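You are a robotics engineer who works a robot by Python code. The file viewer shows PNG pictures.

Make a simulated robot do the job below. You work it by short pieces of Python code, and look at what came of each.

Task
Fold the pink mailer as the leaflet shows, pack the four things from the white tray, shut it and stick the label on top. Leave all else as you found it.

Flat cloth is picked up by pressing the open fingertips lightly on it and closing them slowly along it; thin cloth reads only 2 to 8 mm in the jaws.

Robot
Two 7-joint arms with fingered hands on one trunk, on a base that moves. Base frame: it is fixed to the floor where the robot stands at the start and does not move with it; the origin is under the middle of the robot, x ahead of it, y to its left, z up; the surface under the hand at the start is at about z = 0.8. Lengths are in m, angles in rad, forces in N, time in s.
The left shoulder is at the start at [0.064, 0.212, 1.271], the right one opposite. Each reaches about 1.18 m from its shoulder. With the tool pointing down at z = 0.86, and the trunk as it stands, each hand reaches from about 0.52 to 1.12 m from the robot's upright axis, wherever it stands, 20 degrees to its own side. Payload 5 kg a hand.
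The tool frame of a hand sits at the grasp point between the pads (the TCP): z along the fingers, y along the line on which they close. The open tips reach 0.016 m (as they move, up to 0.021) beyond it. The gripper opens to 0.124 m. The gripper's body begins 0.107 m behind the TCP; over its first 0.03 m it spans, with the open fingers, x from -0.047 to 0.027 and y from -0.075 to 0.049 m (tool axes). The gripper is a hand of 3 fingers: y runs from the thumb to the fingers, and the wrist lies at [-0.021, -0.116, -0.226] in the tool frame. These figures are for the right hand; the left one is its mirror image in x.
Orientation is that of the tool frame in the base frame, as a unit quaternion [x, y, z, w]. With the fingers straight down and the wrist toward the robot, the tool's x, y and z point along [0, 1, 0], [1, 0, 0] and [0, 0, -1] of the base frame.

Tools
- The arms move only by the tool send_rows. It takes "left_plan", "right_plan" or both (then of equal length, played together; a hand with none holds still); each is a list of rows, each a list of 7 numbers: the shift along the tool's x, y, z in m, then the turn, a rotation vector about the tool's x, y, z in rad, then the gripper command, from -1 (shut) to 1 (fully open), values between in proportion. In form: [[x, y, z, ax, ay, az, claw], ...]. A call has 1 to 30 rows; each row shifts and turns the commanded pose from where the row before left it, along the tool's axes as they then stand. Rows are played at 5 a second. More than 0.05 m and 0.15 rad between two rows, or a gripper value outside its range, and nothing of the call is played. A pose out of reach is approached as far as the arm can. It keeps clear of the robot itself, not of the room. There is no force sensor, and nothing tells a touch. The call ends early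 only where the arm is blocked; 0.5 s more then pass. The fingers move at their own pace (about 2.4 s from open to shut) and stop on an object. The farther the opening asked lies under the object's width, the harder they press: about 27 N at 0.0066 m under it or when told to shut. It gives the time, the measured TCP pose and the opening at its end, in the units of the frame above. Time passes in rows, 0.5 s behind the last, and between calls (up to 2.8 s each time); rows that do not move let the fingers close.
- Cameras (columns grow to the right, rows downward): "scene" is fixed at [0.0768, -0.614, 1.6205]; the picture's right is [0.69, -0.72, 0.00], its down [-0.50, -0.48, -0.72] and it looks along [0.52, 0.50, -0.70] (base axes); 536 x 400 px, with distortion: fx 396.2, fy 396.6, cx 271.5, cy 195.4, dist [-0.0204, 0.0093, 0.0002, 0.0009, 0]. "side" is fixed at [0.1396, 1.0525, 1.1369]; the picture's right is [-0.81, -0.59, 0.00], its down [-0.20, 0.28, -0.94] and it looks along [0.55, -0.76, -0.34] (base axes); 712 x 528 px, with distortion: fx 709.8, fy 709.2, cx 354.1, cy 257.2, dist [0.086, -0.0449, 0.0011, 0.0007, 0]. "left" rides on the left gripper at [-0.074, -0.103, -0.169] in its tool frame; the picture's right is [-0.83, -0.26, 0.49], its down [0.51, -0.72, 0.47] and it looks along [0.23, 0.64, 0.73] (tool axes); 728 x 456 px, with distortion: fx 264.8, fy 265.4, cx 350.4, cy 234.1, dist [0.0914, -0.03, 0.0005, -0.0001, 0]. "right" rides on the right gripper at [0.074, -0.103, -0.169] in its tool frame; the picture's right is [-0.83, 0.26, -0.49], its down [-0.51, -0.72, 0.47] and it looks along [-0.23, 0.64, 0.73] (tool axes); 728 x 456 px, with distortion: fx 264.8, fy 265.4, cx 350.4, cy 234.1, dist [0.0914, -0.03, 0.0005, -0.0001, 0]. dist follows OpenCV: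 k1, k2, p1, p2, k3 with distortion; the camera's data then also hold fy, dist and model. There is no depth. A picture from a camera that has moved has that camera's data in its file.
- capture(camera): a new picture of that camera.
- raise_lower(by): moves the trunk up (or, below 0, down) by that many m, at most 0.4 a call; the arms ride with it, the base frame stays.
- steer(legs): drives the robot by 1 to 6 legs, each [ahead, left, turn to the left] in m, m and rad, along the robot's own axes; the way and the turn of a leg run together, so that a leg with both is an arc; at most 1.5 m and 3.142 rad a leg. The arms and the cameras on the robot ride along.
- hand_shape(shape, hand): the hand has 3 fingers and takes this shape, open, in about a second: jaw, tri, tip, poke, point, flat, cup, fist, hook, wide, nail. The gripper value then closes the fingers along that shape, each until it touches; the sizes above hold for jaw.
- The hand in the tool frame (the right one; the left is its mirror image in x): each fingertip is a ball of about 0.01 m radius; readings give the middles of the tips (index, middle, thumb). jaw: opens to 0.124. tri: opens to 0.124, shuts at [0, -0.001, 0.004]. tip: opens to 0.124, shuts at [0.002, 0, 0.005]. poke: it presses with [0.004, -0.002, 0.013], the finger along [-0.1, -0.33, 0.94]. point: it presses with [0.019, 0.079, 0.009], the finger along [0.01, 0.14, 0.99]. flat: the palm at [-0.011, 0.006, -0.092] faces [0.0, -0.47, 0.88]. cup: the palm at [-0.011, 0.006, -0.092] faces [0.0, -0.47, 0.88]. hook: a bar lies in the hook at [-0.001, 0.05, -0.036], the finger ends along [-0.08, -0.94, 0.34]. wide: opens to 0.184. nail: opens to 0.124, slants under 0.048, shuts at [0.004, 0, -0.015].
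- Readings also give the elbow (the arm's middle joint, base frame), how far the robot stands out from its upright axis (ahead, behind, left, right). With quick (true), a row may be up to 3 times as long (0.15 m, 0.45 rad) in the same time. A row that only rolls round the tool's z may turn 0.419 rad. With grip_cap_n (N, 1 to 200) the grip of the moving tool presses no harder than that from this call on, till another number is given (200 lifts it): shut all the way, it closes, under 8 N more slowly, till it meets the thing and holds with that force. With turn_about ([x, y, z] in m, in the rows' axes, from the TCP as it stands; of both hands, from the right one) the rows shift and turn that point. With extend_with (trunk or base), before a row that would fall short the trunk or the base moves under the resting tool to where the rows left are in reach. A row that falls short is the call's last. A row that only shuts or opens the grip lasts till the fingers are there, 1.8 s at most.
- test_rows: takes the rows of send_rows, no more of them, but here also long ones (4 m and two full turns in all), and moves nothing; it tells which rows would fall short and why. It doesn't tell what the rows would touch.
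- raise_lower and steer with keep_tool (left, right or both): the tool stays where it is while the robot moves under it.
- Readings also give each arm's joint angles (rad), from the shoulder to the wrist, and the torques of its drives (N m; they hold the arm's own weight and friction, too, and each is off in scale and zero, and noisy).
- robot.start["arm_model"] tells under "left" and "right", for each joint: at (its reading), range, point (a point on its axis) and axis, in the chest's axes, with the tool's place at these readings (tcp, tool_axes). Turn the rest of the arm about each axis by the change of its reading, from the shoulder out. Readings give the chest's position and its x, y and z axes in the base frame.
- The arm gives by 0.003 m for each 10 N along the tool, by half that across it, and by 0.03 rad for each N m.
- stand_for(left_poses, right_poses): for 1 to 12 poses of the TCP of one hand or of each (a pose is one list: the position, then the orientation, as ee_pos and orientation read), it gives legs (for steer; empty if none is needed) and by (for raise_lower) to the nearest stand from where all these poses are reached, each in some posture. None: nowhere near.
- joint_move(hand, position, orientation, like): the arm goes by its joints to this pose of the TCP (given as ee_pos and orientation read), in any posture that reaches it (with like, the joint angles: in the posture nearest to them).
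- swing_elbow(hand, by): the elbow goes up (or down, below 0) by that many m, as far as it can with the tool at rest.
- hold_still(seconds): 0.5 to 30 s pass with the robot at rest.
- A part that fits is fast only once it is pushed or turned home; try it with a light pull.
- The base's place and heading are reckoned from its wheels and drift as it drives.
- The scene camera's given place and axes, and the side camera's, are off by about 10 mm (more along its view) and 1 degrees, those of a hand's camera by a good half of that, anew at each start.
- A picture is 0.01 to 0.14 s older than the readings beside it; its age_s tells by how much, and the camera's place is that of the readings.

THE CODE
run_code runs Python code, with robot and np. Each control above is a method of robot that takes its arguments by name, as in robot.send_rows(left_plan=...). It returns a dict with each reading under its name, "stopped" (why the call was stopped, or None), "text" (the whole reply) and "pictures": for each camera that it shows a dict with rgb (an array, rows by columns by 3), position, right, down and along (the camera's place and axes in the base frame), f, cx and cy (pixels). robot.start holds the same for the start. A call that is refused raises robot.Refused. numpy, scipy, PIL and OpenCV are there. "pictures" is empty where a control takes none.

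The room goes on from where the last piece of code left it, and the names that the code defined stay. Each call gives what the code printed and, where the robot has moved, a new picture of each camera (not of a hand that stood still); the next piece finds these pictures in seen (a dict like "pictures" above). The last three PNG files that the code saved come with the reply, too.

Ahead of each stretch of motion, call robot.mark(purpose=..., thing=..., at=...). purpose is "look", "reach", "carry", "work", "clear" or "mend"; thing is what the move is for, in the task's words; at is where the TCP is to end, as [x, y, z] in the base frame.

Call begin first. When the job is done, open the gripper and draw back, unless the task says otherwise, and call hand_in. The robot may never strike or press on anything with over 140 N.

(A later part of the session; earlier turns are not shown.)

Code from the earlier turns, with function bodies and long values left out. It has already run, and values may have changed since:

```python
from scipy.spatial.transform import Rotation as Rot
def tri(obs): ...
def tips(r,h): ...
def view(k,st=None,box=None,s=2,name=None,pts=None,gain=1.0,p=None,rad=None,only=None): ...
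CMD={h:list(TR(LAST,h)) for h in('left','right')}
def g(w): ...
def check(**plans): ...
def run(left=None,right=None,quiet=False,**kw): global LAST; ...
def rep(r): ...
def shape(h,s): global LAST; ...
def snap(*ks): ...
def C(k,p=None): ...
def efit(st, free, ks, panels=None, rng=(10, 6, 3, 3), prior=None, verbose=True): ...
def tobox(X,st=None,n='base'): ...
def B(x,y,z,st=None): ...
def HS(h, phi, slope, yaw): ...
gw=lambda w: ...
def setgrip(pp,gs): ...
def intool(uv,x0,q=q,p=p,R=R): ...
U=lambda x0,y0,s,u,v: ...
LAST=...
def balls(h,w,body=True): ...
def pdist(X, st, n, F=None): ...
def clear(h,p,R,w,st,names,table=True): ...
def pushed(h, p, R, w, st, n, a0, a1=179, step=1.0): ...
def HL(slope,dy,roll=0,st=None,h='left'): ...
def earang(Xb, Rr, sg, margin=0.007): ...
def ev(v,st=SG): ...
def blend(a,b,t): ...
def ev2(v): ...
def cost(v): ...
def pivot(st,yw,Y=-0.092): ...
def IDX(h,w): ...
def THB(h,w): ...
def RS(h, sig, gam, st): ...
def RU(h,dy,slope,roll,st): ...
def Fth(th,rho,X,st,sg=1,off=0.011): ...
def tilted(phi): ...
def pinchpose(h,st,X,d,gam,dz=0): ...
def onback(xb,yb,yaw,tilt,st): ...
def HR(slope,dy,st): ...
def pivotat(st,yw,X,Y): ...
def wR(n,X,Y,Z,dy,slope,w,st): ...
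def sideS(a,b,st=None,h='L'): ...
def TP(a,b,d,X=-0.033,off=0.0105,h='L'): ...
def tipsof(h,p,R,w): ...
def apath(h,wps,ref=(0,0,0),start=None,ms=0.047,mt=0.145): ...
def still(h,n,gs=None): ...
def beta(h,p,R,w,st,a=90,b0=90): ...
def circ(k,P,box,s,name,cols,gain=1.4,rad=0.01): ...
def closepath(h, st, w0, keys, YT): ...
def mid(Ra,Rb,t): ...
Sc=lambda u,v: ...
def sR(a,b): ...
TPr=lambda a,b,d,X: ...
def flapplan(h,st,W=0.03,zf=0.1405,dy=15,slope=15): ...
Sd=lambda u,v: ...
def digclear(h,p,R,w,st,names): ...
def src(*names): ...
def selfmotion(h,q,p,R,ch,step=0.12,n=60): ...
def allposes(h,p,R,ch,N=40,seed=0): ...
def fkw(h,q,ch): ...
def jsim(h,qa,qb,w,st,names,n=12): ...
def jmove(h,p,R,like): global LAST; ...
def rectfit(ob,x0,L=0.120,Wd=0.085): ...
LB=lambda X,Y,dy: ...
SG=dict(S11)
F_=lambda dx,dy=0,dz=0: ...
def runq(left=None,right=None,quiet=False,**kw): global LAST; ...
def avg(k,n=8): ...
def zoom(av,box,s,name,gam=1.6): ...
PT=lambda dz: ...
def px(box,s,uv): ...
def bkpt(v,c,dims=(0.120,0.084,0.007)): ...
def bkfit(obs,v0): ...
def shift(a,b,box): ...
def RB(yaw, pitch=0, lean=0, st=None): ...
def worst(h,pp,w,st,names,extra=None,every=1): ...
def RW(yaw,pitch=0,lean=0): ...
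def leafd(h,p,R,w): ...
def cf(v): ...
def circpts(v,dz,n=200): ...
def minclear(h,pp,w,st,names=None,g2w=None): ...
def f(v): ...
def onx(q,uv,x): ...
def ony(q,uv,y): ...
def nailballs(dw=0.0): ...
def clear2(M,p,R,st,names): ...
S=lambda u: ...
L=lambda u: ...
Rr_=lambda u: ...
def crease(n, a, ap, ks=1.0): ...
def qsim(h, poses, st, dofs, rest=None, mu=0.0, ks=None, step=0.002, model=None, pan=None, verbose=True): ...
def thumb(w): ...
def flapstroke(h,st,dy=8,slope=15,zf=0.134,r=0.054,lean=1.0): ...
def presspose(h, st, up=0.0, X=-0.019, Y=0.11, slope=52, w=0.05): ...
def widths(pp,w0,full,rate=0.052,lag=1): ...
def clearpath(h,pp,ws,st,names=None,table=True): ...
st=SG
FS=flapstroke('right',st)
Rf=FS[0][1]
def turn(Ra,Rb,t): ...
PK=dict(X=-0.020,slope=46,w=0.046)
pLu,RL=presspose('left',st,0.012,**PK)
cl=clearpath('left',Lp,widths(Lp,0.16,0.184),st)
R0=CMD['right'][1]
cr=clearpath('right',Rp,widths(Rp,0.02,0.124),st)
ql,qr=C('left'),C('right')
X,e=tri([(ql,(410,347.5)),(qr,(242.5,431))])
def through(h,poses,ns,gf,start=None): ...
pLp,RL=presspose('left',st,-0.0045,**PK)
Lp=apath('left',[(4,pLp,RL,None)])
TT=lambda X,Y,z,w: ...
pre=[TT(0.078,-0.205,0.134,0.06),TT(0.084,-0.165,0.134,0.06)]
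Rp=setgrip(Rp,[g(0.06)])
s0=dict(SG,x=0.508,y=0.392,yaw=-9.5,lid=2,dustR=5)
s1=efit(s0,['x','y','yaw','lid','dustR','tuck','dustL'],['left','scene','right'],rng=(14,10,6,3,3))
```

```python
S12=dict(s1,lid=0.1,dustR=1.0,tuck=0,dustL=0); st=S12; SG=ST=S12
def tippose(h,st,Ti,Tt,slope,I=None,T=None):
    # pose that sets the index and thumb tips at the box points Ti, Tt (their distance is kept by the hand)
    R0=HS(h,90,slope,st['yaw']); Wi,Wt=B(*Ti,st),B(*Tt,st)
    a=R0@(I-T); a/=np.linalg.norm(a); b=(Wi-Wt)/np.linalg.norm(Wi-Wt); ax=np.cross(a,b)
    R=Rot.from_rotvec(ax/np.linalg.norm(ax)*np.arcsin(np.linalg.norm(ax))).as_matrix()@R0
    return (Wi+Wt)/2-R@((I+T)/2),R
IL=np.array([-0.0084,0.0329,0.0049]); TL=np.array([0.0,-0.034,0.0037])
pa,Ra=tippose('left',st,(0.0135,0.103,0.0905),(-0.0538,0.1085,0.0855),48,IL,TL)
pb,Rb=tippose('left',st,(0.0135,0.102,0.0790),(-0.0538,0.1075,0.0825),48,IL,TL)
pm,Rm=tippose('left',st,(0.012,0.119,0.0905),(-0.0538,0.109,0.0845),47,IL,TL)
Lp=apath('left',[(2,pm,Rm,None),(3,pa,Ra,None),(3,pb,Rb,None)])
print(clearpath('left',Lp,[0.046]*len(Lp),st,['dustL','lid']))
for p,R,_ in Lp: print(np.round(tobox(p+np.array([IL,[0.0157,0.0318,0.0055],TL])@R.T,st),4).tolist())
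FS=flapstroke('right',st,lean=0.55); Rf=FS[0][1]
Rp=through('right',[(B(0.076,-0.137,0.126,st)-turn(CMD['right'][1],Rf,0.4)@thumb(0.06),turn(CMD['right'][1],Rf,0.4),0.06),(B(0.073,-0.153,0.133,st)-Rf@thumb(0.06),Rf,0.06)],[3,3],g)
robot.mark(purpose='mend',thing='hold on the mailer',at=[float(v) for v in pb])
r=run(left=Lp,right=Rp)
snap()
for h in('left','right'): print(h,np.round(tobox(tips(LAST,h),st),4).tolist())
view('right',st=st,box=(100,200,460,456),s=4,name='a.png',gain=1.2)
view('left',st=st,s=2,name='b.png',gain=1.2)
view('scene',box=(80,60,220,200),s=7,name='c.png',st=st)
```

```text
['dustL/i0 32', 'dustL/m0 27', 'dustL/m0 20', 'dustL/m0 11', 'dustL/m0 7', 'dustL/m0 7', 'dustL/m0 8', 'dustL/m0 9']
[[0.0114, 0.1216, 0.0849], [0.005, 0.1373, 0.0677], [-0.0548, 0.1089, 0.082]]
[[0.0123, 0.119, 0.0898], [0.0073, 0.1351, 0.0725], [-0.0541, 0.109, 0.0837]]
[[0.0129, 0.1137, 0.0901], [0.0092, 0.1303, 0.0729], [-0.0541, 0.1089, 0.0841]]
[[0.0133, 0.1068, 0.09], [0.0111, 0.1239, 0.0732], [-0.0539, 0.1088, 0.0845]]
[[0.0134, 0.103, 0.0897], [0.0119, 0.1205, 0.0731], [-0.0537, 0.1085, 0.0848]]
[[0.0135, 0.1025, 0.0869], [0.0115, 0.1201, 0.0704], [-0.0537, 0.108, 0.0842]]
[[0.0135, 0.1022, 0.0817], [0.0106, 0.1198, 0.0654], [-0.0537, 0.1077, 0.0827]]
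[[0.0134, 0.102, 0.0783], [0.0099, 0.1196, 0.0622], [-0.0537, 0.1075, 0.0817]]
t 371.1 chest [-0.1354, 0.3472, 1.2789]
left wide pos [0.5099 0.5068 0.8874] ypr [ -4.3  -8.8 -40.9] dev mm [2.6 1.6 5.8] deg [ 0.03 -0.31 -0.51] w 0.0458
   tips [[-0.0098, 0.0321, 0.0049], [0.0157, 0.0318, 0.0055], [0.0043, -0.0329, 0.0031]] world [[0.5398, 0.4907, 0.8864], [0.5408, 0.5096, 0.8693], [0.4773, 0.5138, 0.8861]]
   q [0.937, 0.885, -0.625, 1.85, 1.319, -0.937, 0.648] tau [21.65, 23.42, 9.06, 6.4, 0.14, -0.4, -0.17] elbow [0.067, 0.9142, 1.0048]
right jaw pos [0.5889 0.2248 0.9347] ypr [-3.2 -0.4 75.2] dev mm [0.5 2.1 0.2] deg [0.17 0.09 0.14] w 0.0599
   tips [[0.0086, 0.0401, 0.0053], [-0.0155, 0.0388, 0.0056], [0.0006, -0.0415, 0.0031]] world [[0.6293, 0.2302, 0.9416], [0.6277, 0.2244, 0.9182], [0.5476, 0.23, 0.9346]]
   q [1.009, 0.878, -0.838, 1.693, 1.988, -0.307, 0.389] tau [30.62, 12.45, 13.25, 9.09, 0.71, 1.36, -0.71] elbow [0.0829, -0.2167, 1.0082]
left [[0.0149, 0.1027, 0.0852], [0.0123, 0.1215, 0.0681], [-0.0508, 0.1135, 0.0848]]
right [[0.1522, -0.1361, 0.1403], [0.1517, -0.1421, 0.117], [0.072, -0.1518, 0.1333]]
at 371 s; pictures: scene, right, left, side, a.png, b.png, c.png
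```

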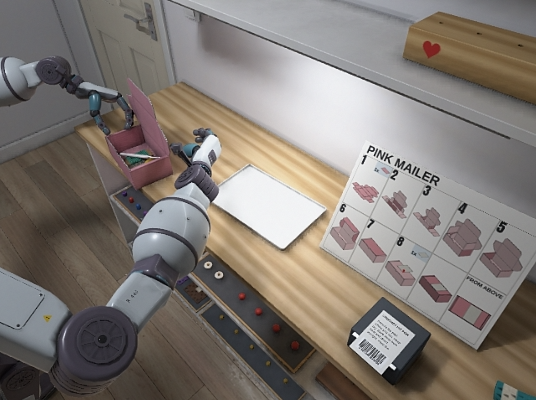

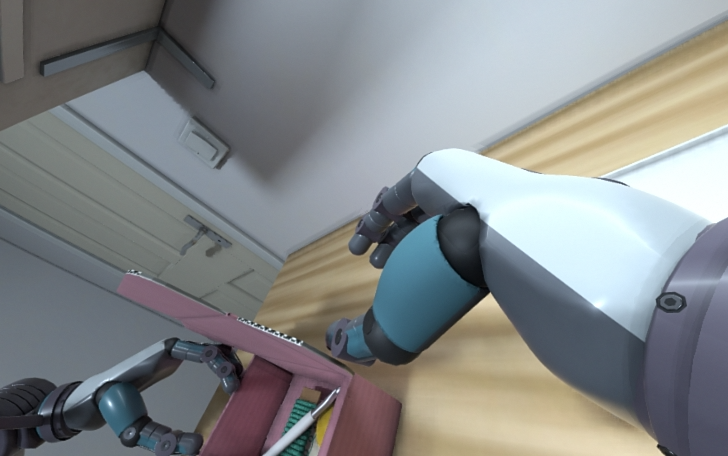

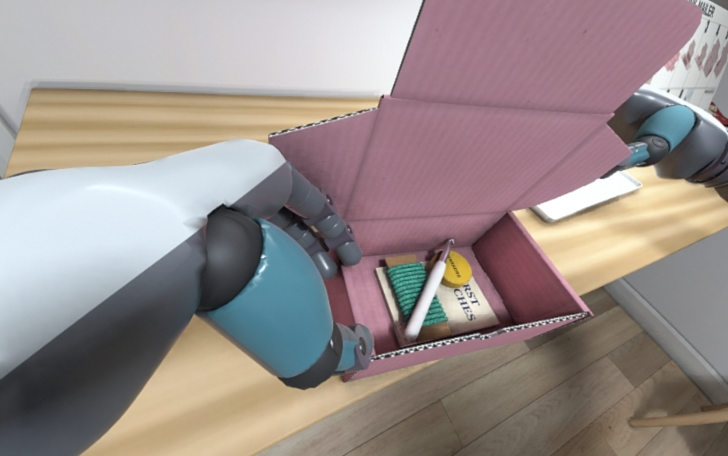

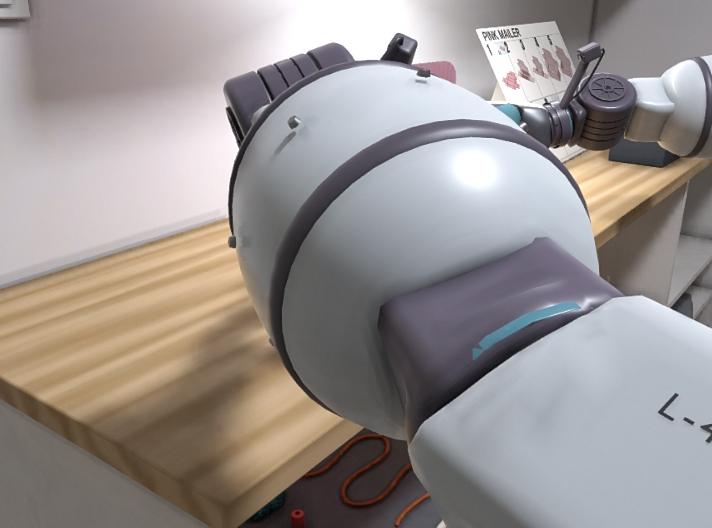

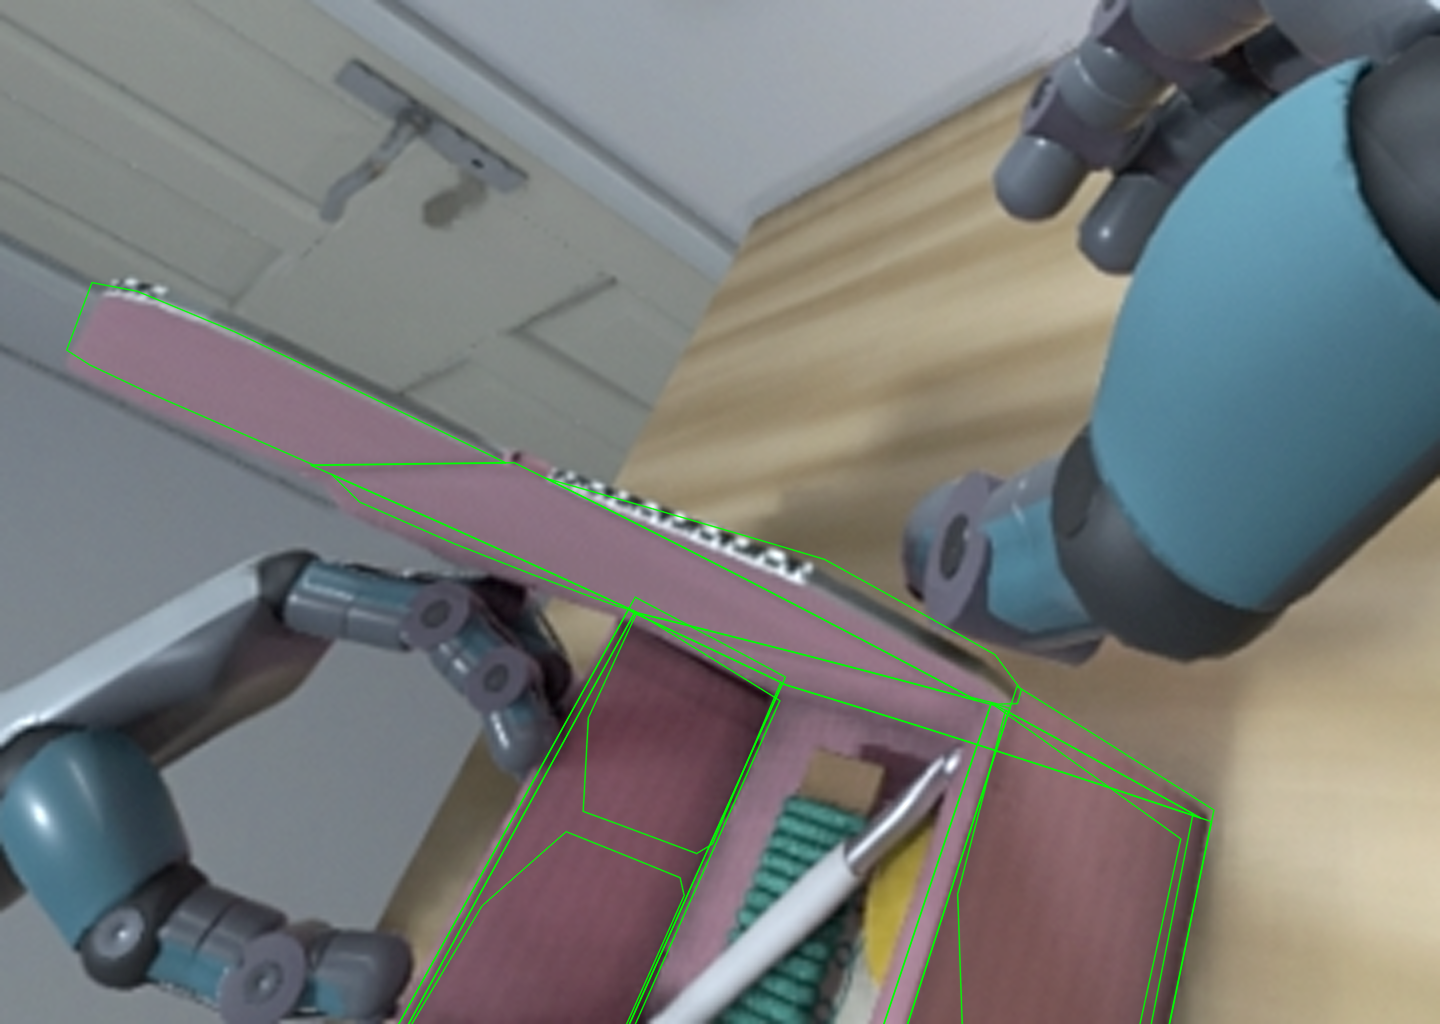

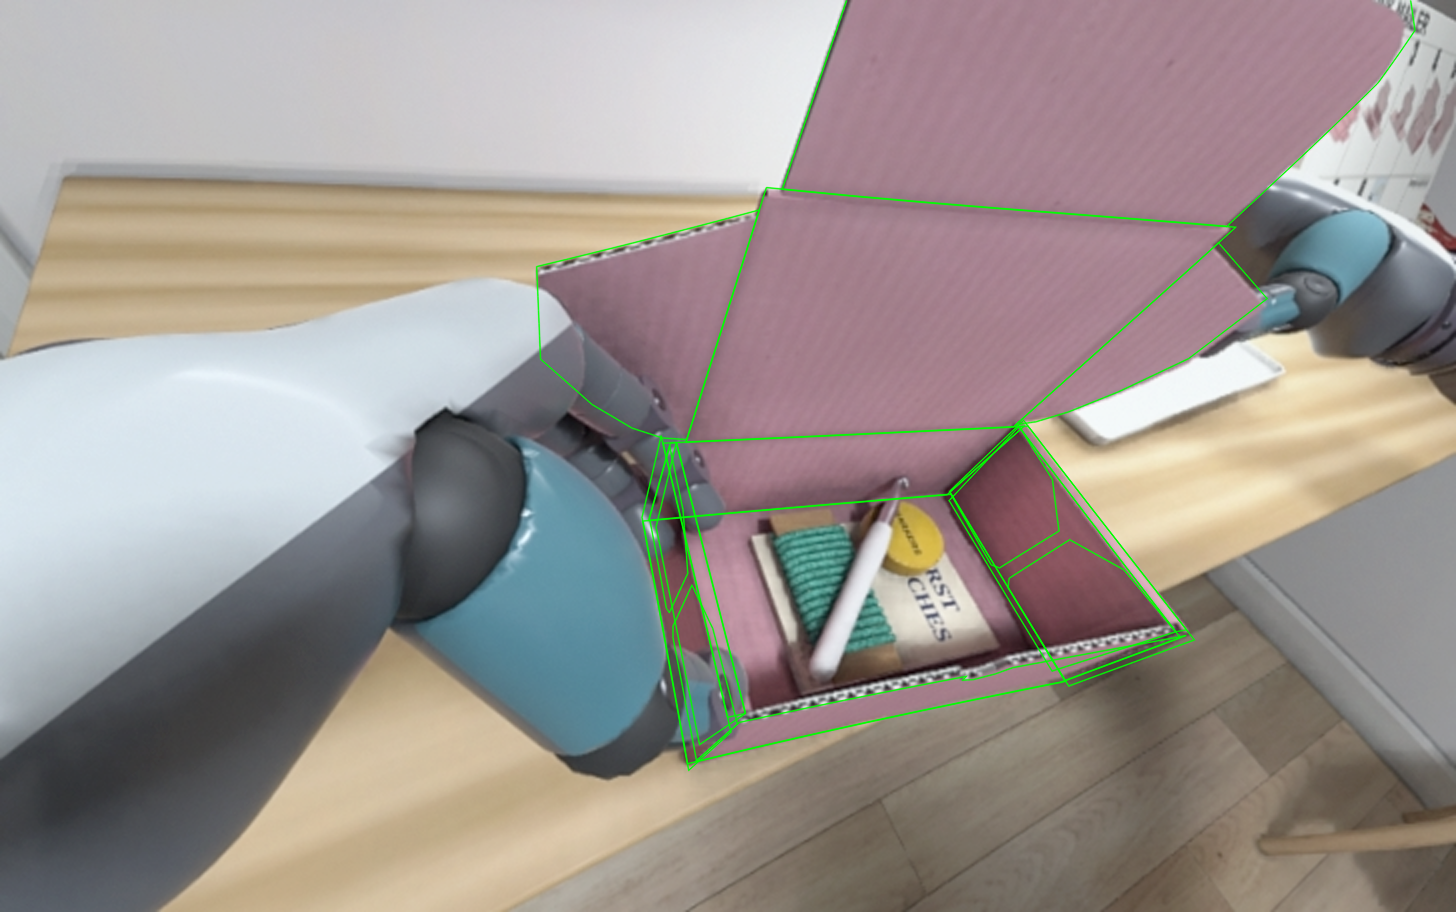

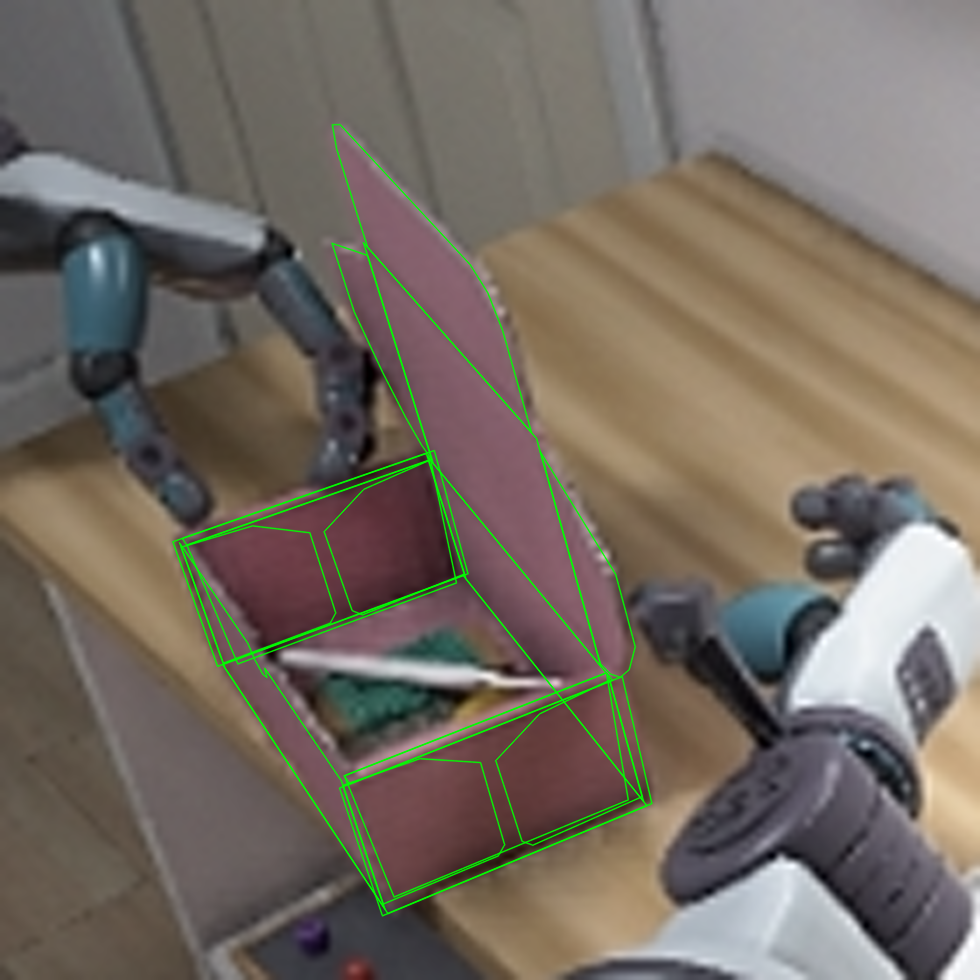

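```python
Rp=through('right',FS[1:4],[1,3,3],g)
robot.mark(purpose='work',thing='right dust flap of the mailer',at=[float(v) for v in FS[-1][0]])
r=run(right=Rp)
snap()
s1=efit(dict(st,lid=8,dustR=42),['x','y','yaw','lid','dustR'],['left','scene','right'],rng=(14,10,6,3,3))
for h in('left','right'): print(h,np.round(tobox(tips(LAST,h),s1),4).tolist())
view('right',st=s1,box=(100,200,460,456),s=4,name='a.png',gain=1.2)
view('left',st=s1,s=2,name='b.png',gain=1.2)
view('scene',box=(80,60,220,200),s=7,name='c.png',st=s1)
```

```text
t 373.0 chest [-0.1356, 0.347, 1.2789]
left wide pos [0.5091 0.5056 0.8875] ypr [ -4.5  -8.5 -40.8] dev mm [1.8 0.4 5.9] deg [ 0.11 -0.58 -0.51] w 0.0459
   tips [[-0.0086, 0.0322, 0.0047], [0.0157, 0.0318, 0.0055], [-0.0019, -0.0335, 0.0037]] world [[0.5392, 0.4906, 0.886], [0.5401, 0.5085, 0.8696], [0.4755, 0.5076, 0.8897]]
   q [0.935, 0.885, -0.625, 1.854, 1.314, -0.935, 0.653] tau [21.68, 23.8, 9.29, 3.95, -0.52, -0.49, -0.33] elbow [0.0674, 0.9144, 1.007]
right jaw pos [0.5394 0.2406 0.9282] ypr [-3.2 -0.4 75.2] dev mm [ 0.1 -0.  -1.3] deg [0.17 0.09 0.14] w 0.06
   tips [[0.0086, 0.0401, 0.0053], [-0.0155, 0.0388, 0.0056], [-0.0009, -0.041, 0.0039]] world [[0.5798, 0.246, 0.9351], [0.5782, 0.2402, 0.9117], [0.4986, 0.2461, 0.9264]]
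   q [0.998, 0.953, -0.932, 1.82, 1.937, -0.183, 0.466] tau [26.16, 12.85, 11.54, 8.66, 0.49, 1.1, -0.76] elbow [0.0607, -0.2376, 1.0307]
{'x': 0.505, 'y': 0.3933, 'yaw': -11.1872, 'lid': 6.3545, 'dustR': 47.6982} n 687 med 0.99 {'le:base': 38, 'le:front': 36, 'le:lid': 2, 'le:tuck': 5, 'le:ebL': 1, 'le:dustL': 10, 'le:sideL': 4, 'le:dustR': 25, 'le:sideR': 27, 'le:spineR': 17, 'sc:base': 18, 'sc:front': 36, 'sc:back': 10, 'sc:lid': 32, 'sc:tuck': 29, 'sc:ebL': 4, 'sc:efL': 16, 'sc:dustL': 29, 'sc:sideL': 30, 'sc:spineL': 36, 'sc:innerL': 26, 'sc:ebR': 9, 'sc:dustR': 17, 'sc:sideR': 11, 'sc:innerR': 5, 'ri:base': 5, 'ri:front': 20, 'ri:lid': 25, 'ri:tuck': 50, 'ri:ebL': 2, 'ri:efL': 1, 'ri:dustL': 27, 'ri:sideL': 20, 'ri:spineL': 31, 'ri:innerL': 13, 'ri:dustR': 14, 'ri:sideR': 6}
left [[0.0146, 0.102, 0.0848], [0.012, 0.1198, 0.0683], [-0.0512, 0.1064, 0.0885]]
right [[0.1019, -0.13, 0.1338], [0.1015, -0.1361, 0.1105], [0.0222, -0.1456, 0.1252]]
at 373 s; pictures: scene, right, side, a.png, b.png, c.png
```

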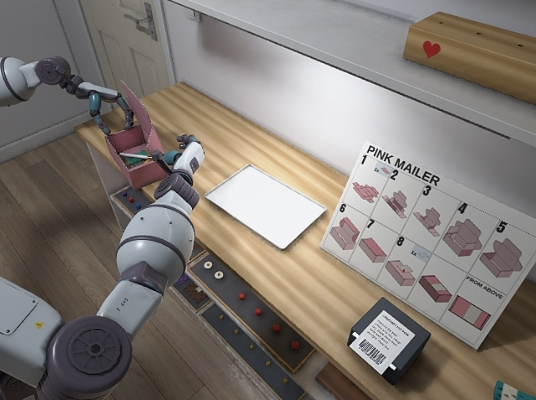

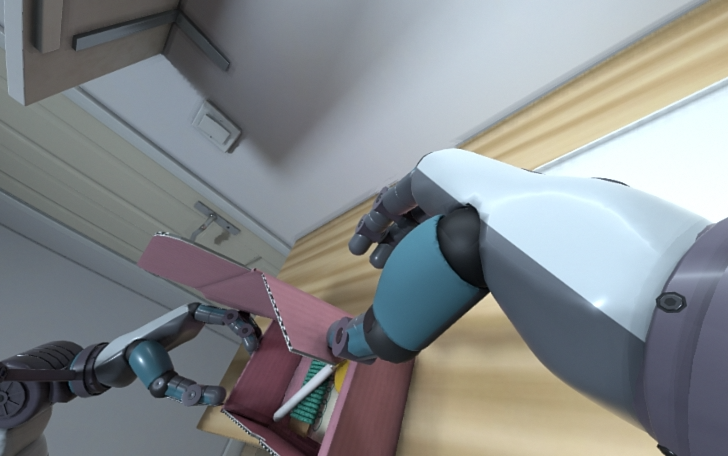

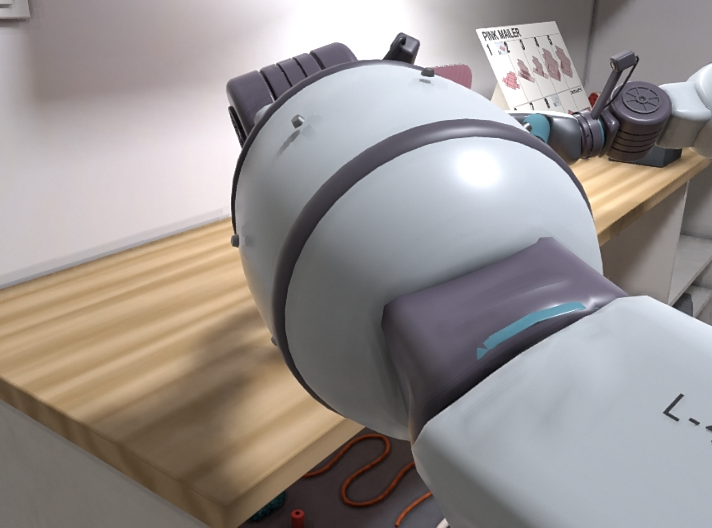

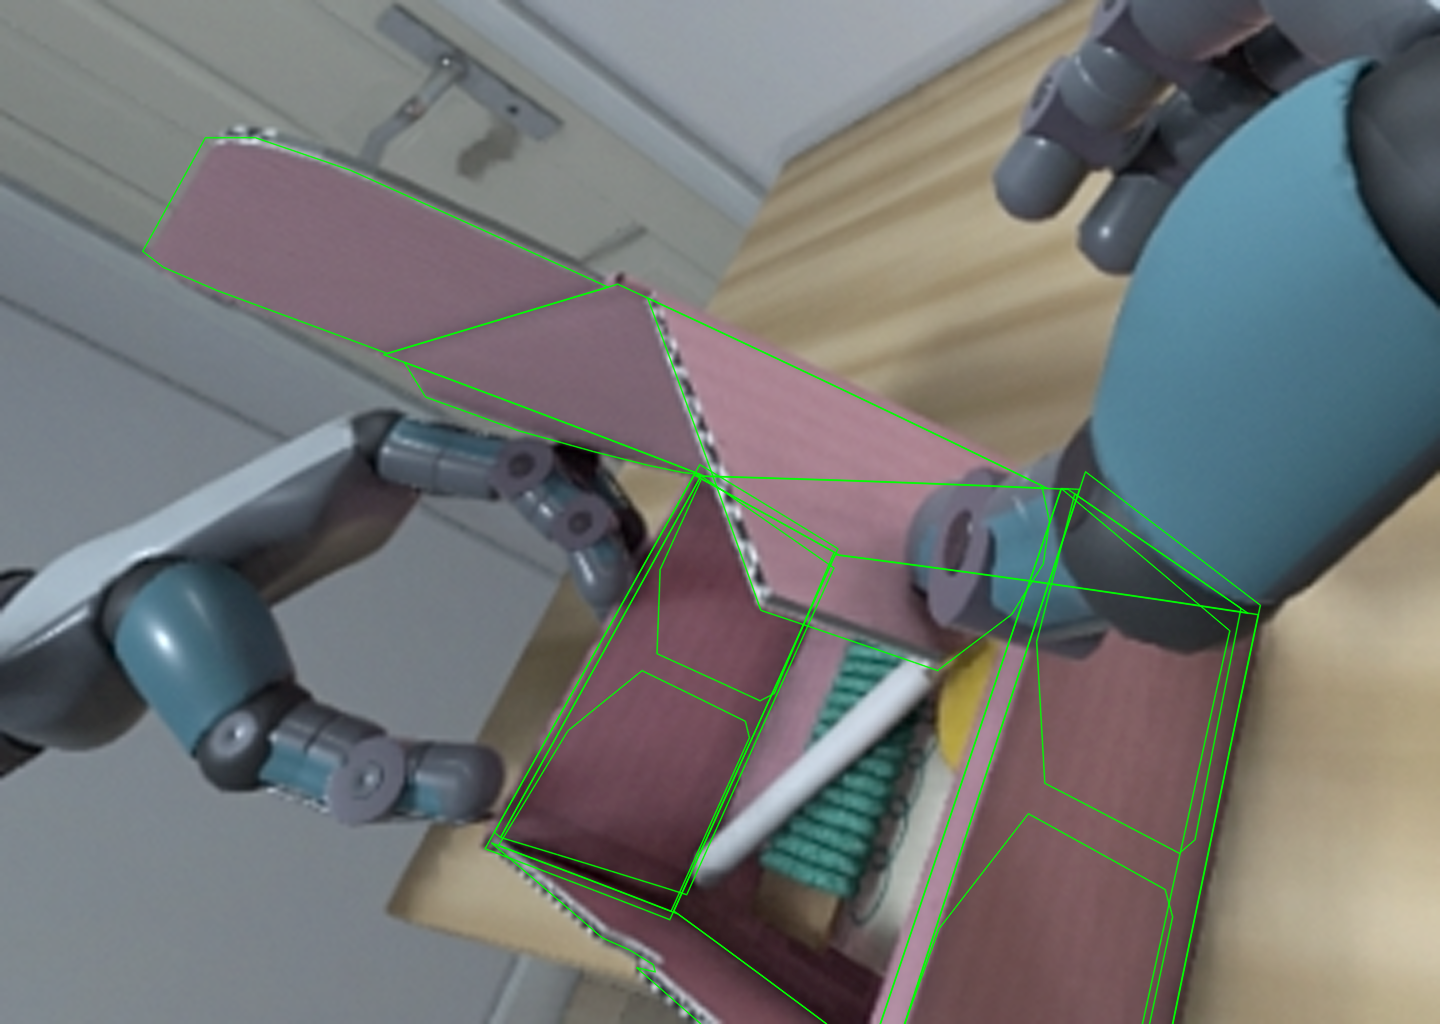

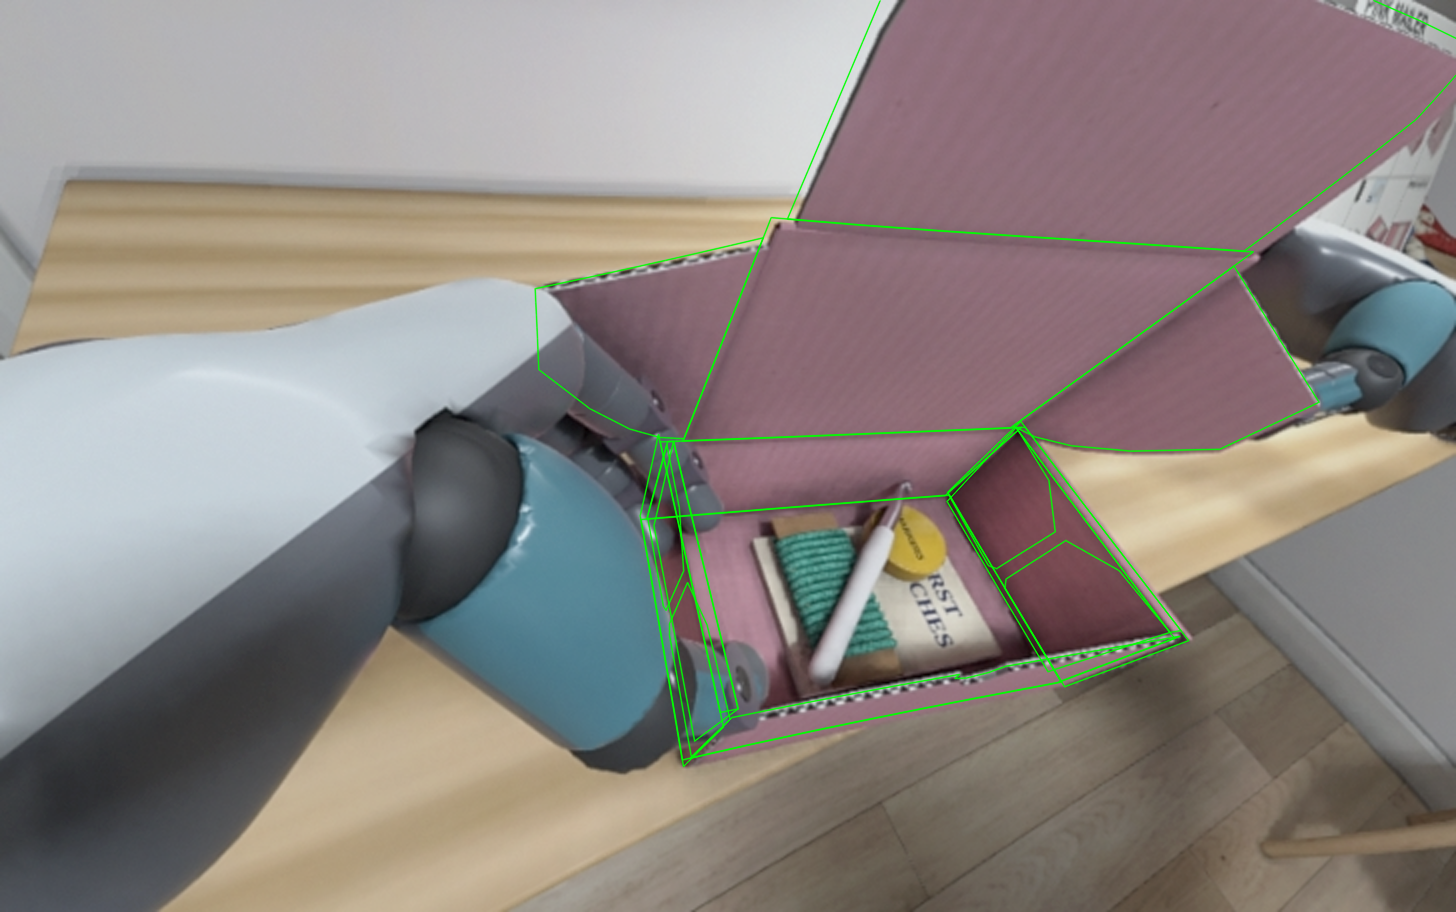

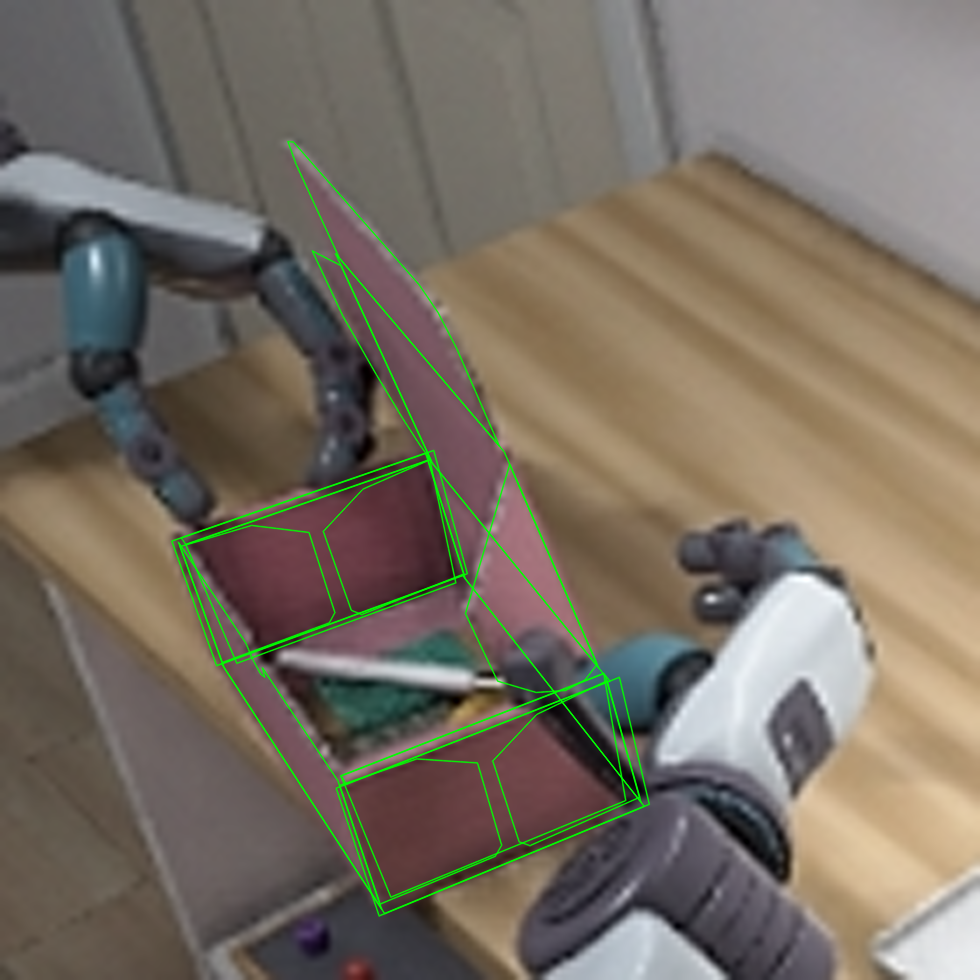

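```python
st=dict(S12,x=s1['x'],y=s1['y'],yaw=s1['yaw'])
FS=flapstroke('right',st,lean=0.5,zf=0.136,r=0.052); Rf=FS[0][1]
Rp=through('right',FS[4:],[3,3,3,3,4],g)
ws=[0.06]*6+[0.055,0.050,0.045,0.039,0.033,0.027,0.021,0.015,0.008,0.008]
print(len(Rp)); Rp=setgrip(Rp,[g(w) for w in ws])
qsim('right',[(*CMD['right'],0.06)]+[(p,R,w) for (p,R,_),w in zip(Rp,widths(Rp,0.06,0.124,lag=0))][1::2],dict(st,lid=6.4,dustR=44),['lid','dustR'],rest={'lid':0,'dustR':13},mu=0.6,ks={'lid':2})
check(right=Rp)
r=run(right=Rp)
snap()
s1=efit(dict(st,lid=2,dustR=168),['x','y','yaw','lid'],['left','scene','right'],rng=(14,10,6,3,3))
for h in('left','right'): print(h,np.round(tobox(tips(LAST,h),s1),4).tolist())
view('right',st=s1,box=(100,100,500,456),s=3,name='a.png',gain=1.2)
view('left',st=s1,s=2,name='b.png',gain=1.2)
view('scene',box=(80,60,220,200),s=7,name='c.png',st=s1)
```

```text
16
0 {'lid': 7, 'dustR': 42} rest {'lid': 0, 'dustR': 13} [('dustR', 't2', 0.009, 57)]
1 {'lid': 5, 'dustR': 57} rest {'lid': 0, 'dustR': 20} [('dustR', 't2', 0.012, 57)]
2 {'lid': 5, 'dustR': 72} rest {'lid': 0, 'dustR': 29} [('dustR', 't2', 0.016, 107)]
3 {'lid': 4, 'dustR': 87} rest {'lid': 0, 'dustR': 39} [('dustR', 't2', 0.017, 183)]
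4 {'lid': -2, 'dustR': 103} rest {'lid': 0, 'dustR': 49} [('dustR', 't2', 0.015, 127)]
5 {'lid': -2, 'dustR': 119} rest {'lid': 0, 'dustR': 59} [('dustR', 't2', 0.017, 69)]
6 {'lid': 1, 'dustR': 139} rest {'lid': 0, 'dustR': 71} [('lid', 'm2', 0.028, 302), ('dustR', 't2', 0.022, 127)]
7 {'lid': 3, 'dustR': 160} rest {'lid': 0, 'dustR': 85} [('lid', 'm2', 0.035, 288), ('dustR', 't2', 0.025, 165)]
8 {'lid': 3, 'dustR': 172} rest {'lid': 0, 'dustR': 92} [('lid', 'm2', 0.039, 358), ('dustR', 't2', 0.024, 190)]
right rows 16 max step 0.008 turn 0.002 ik err 0.0003 margin 0.64 elbow [ 0.17 -0.22  1.14] q [ 1.58  0.92 -1.68  1.85  2.04  0.21  0.6 ]
every row is in reach
right fingertips at the last pose, as now bent (base frame): [[0.586, 0.329, 0.944], [0.584, 0.322, 0.919], [0.505, 0.33, 0.934]]
t 376.7 chest [-0.1356, 0.3463, 1.2791]
left wide pos [0.5102 0.5118 0.8879] ypr [ -3.6  -8.3 -40.2] dev mm [2.9 6.6 6.3] deg [ 0.7  -0.77  0.47] w 0.047
   tips [[-0.0081, 0.0323, 0.0045], [0.0164, 0.0323, 0.0043], [0.0039, -0.0355, 0.0023]] world [[0.5407, 0.4978, 0.8862], [0.5419, 0.5166, 0.8705], [0.4751, 0.5188, 0.8875]]
   q [0.932, 0.894, -0.621, 1.857, 1.297, -0.932, 0.668] tau [21.21, 14.42, 6.89, 11.42, 1.88, 0.88, 0.04] elbow [0.0638, 0.9208, 1.0063]
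right jaw pos [0.5487 0.3147 0.9403] ypr [-1.9  1.9 74.8] dev mm [ 3.7 -8.5  3.7] deg [-0.19 -0.49 -0.56] w 0.0136
   tips [[0.0088, 0.0117, 0.0026], [-0.016, 0.0153, 0.0041], [0.0007, -0.0069, 0.0003]] world [[0.5606, 0.3187, 0.9482], [0.5641, 0.3135, 0.9239], [0.5418, 0.3156, 0.9408]]
   q [1.543, 0.929, -1.632, 1.852, 2.091, 0.188, 0.527] tau [28.37, -8.14, 9.36, 11.63, -0.54, -1.01, -0.84] elbow [0.1635, -0.2273, 1.1298]
{'x': 0.5116, 'y': 0.4023, 'yaw': -8.6884, 'lid': 4.6605} n 532 med 0.86 {'le:base': 32, 'le:front': 37, 'le:lid': 10, 'le:tuck': 9, 'le:dustL': 9, 'le:sideL': 2, 'le:dustR': 9, 'le:sideR': 12, 'sc:base': 27, 'sc:front': 41, 'sc:lid': 16, 'sc:tuck': 39, 'sc:ebL': 5, 'sc:efL': 16, 'sc:dustL': 20, 'sc:sideL': 29, 'sc:spineL': 34, 'sc:innerL': 24, 'sc:dustR': 4, 'ri:base': 12, 'ri:front': 10, 'ri:lid': 11, 'ri:tuck': 12, 'ri:dustL': 21, 'ri:sideL': 28, 'ri:spineL': 31, 'ri:innerL': 1, 'ri:dustR': 7, 'ri:sideR': 24}
left [[0.0143, 0.0988, 0.0849], [0.0127, 0.1176, 0.0693], [-0.0537, 0.1097, 0.0863]]
right [[0.0611, -0.0752, 0.147], [0.0653, -0.0799, 0.1227], [0.043, -0.0811, 0.1396]]
at 377 s; pictures: scene, right, left, side, a.png, b.png, c.png
```

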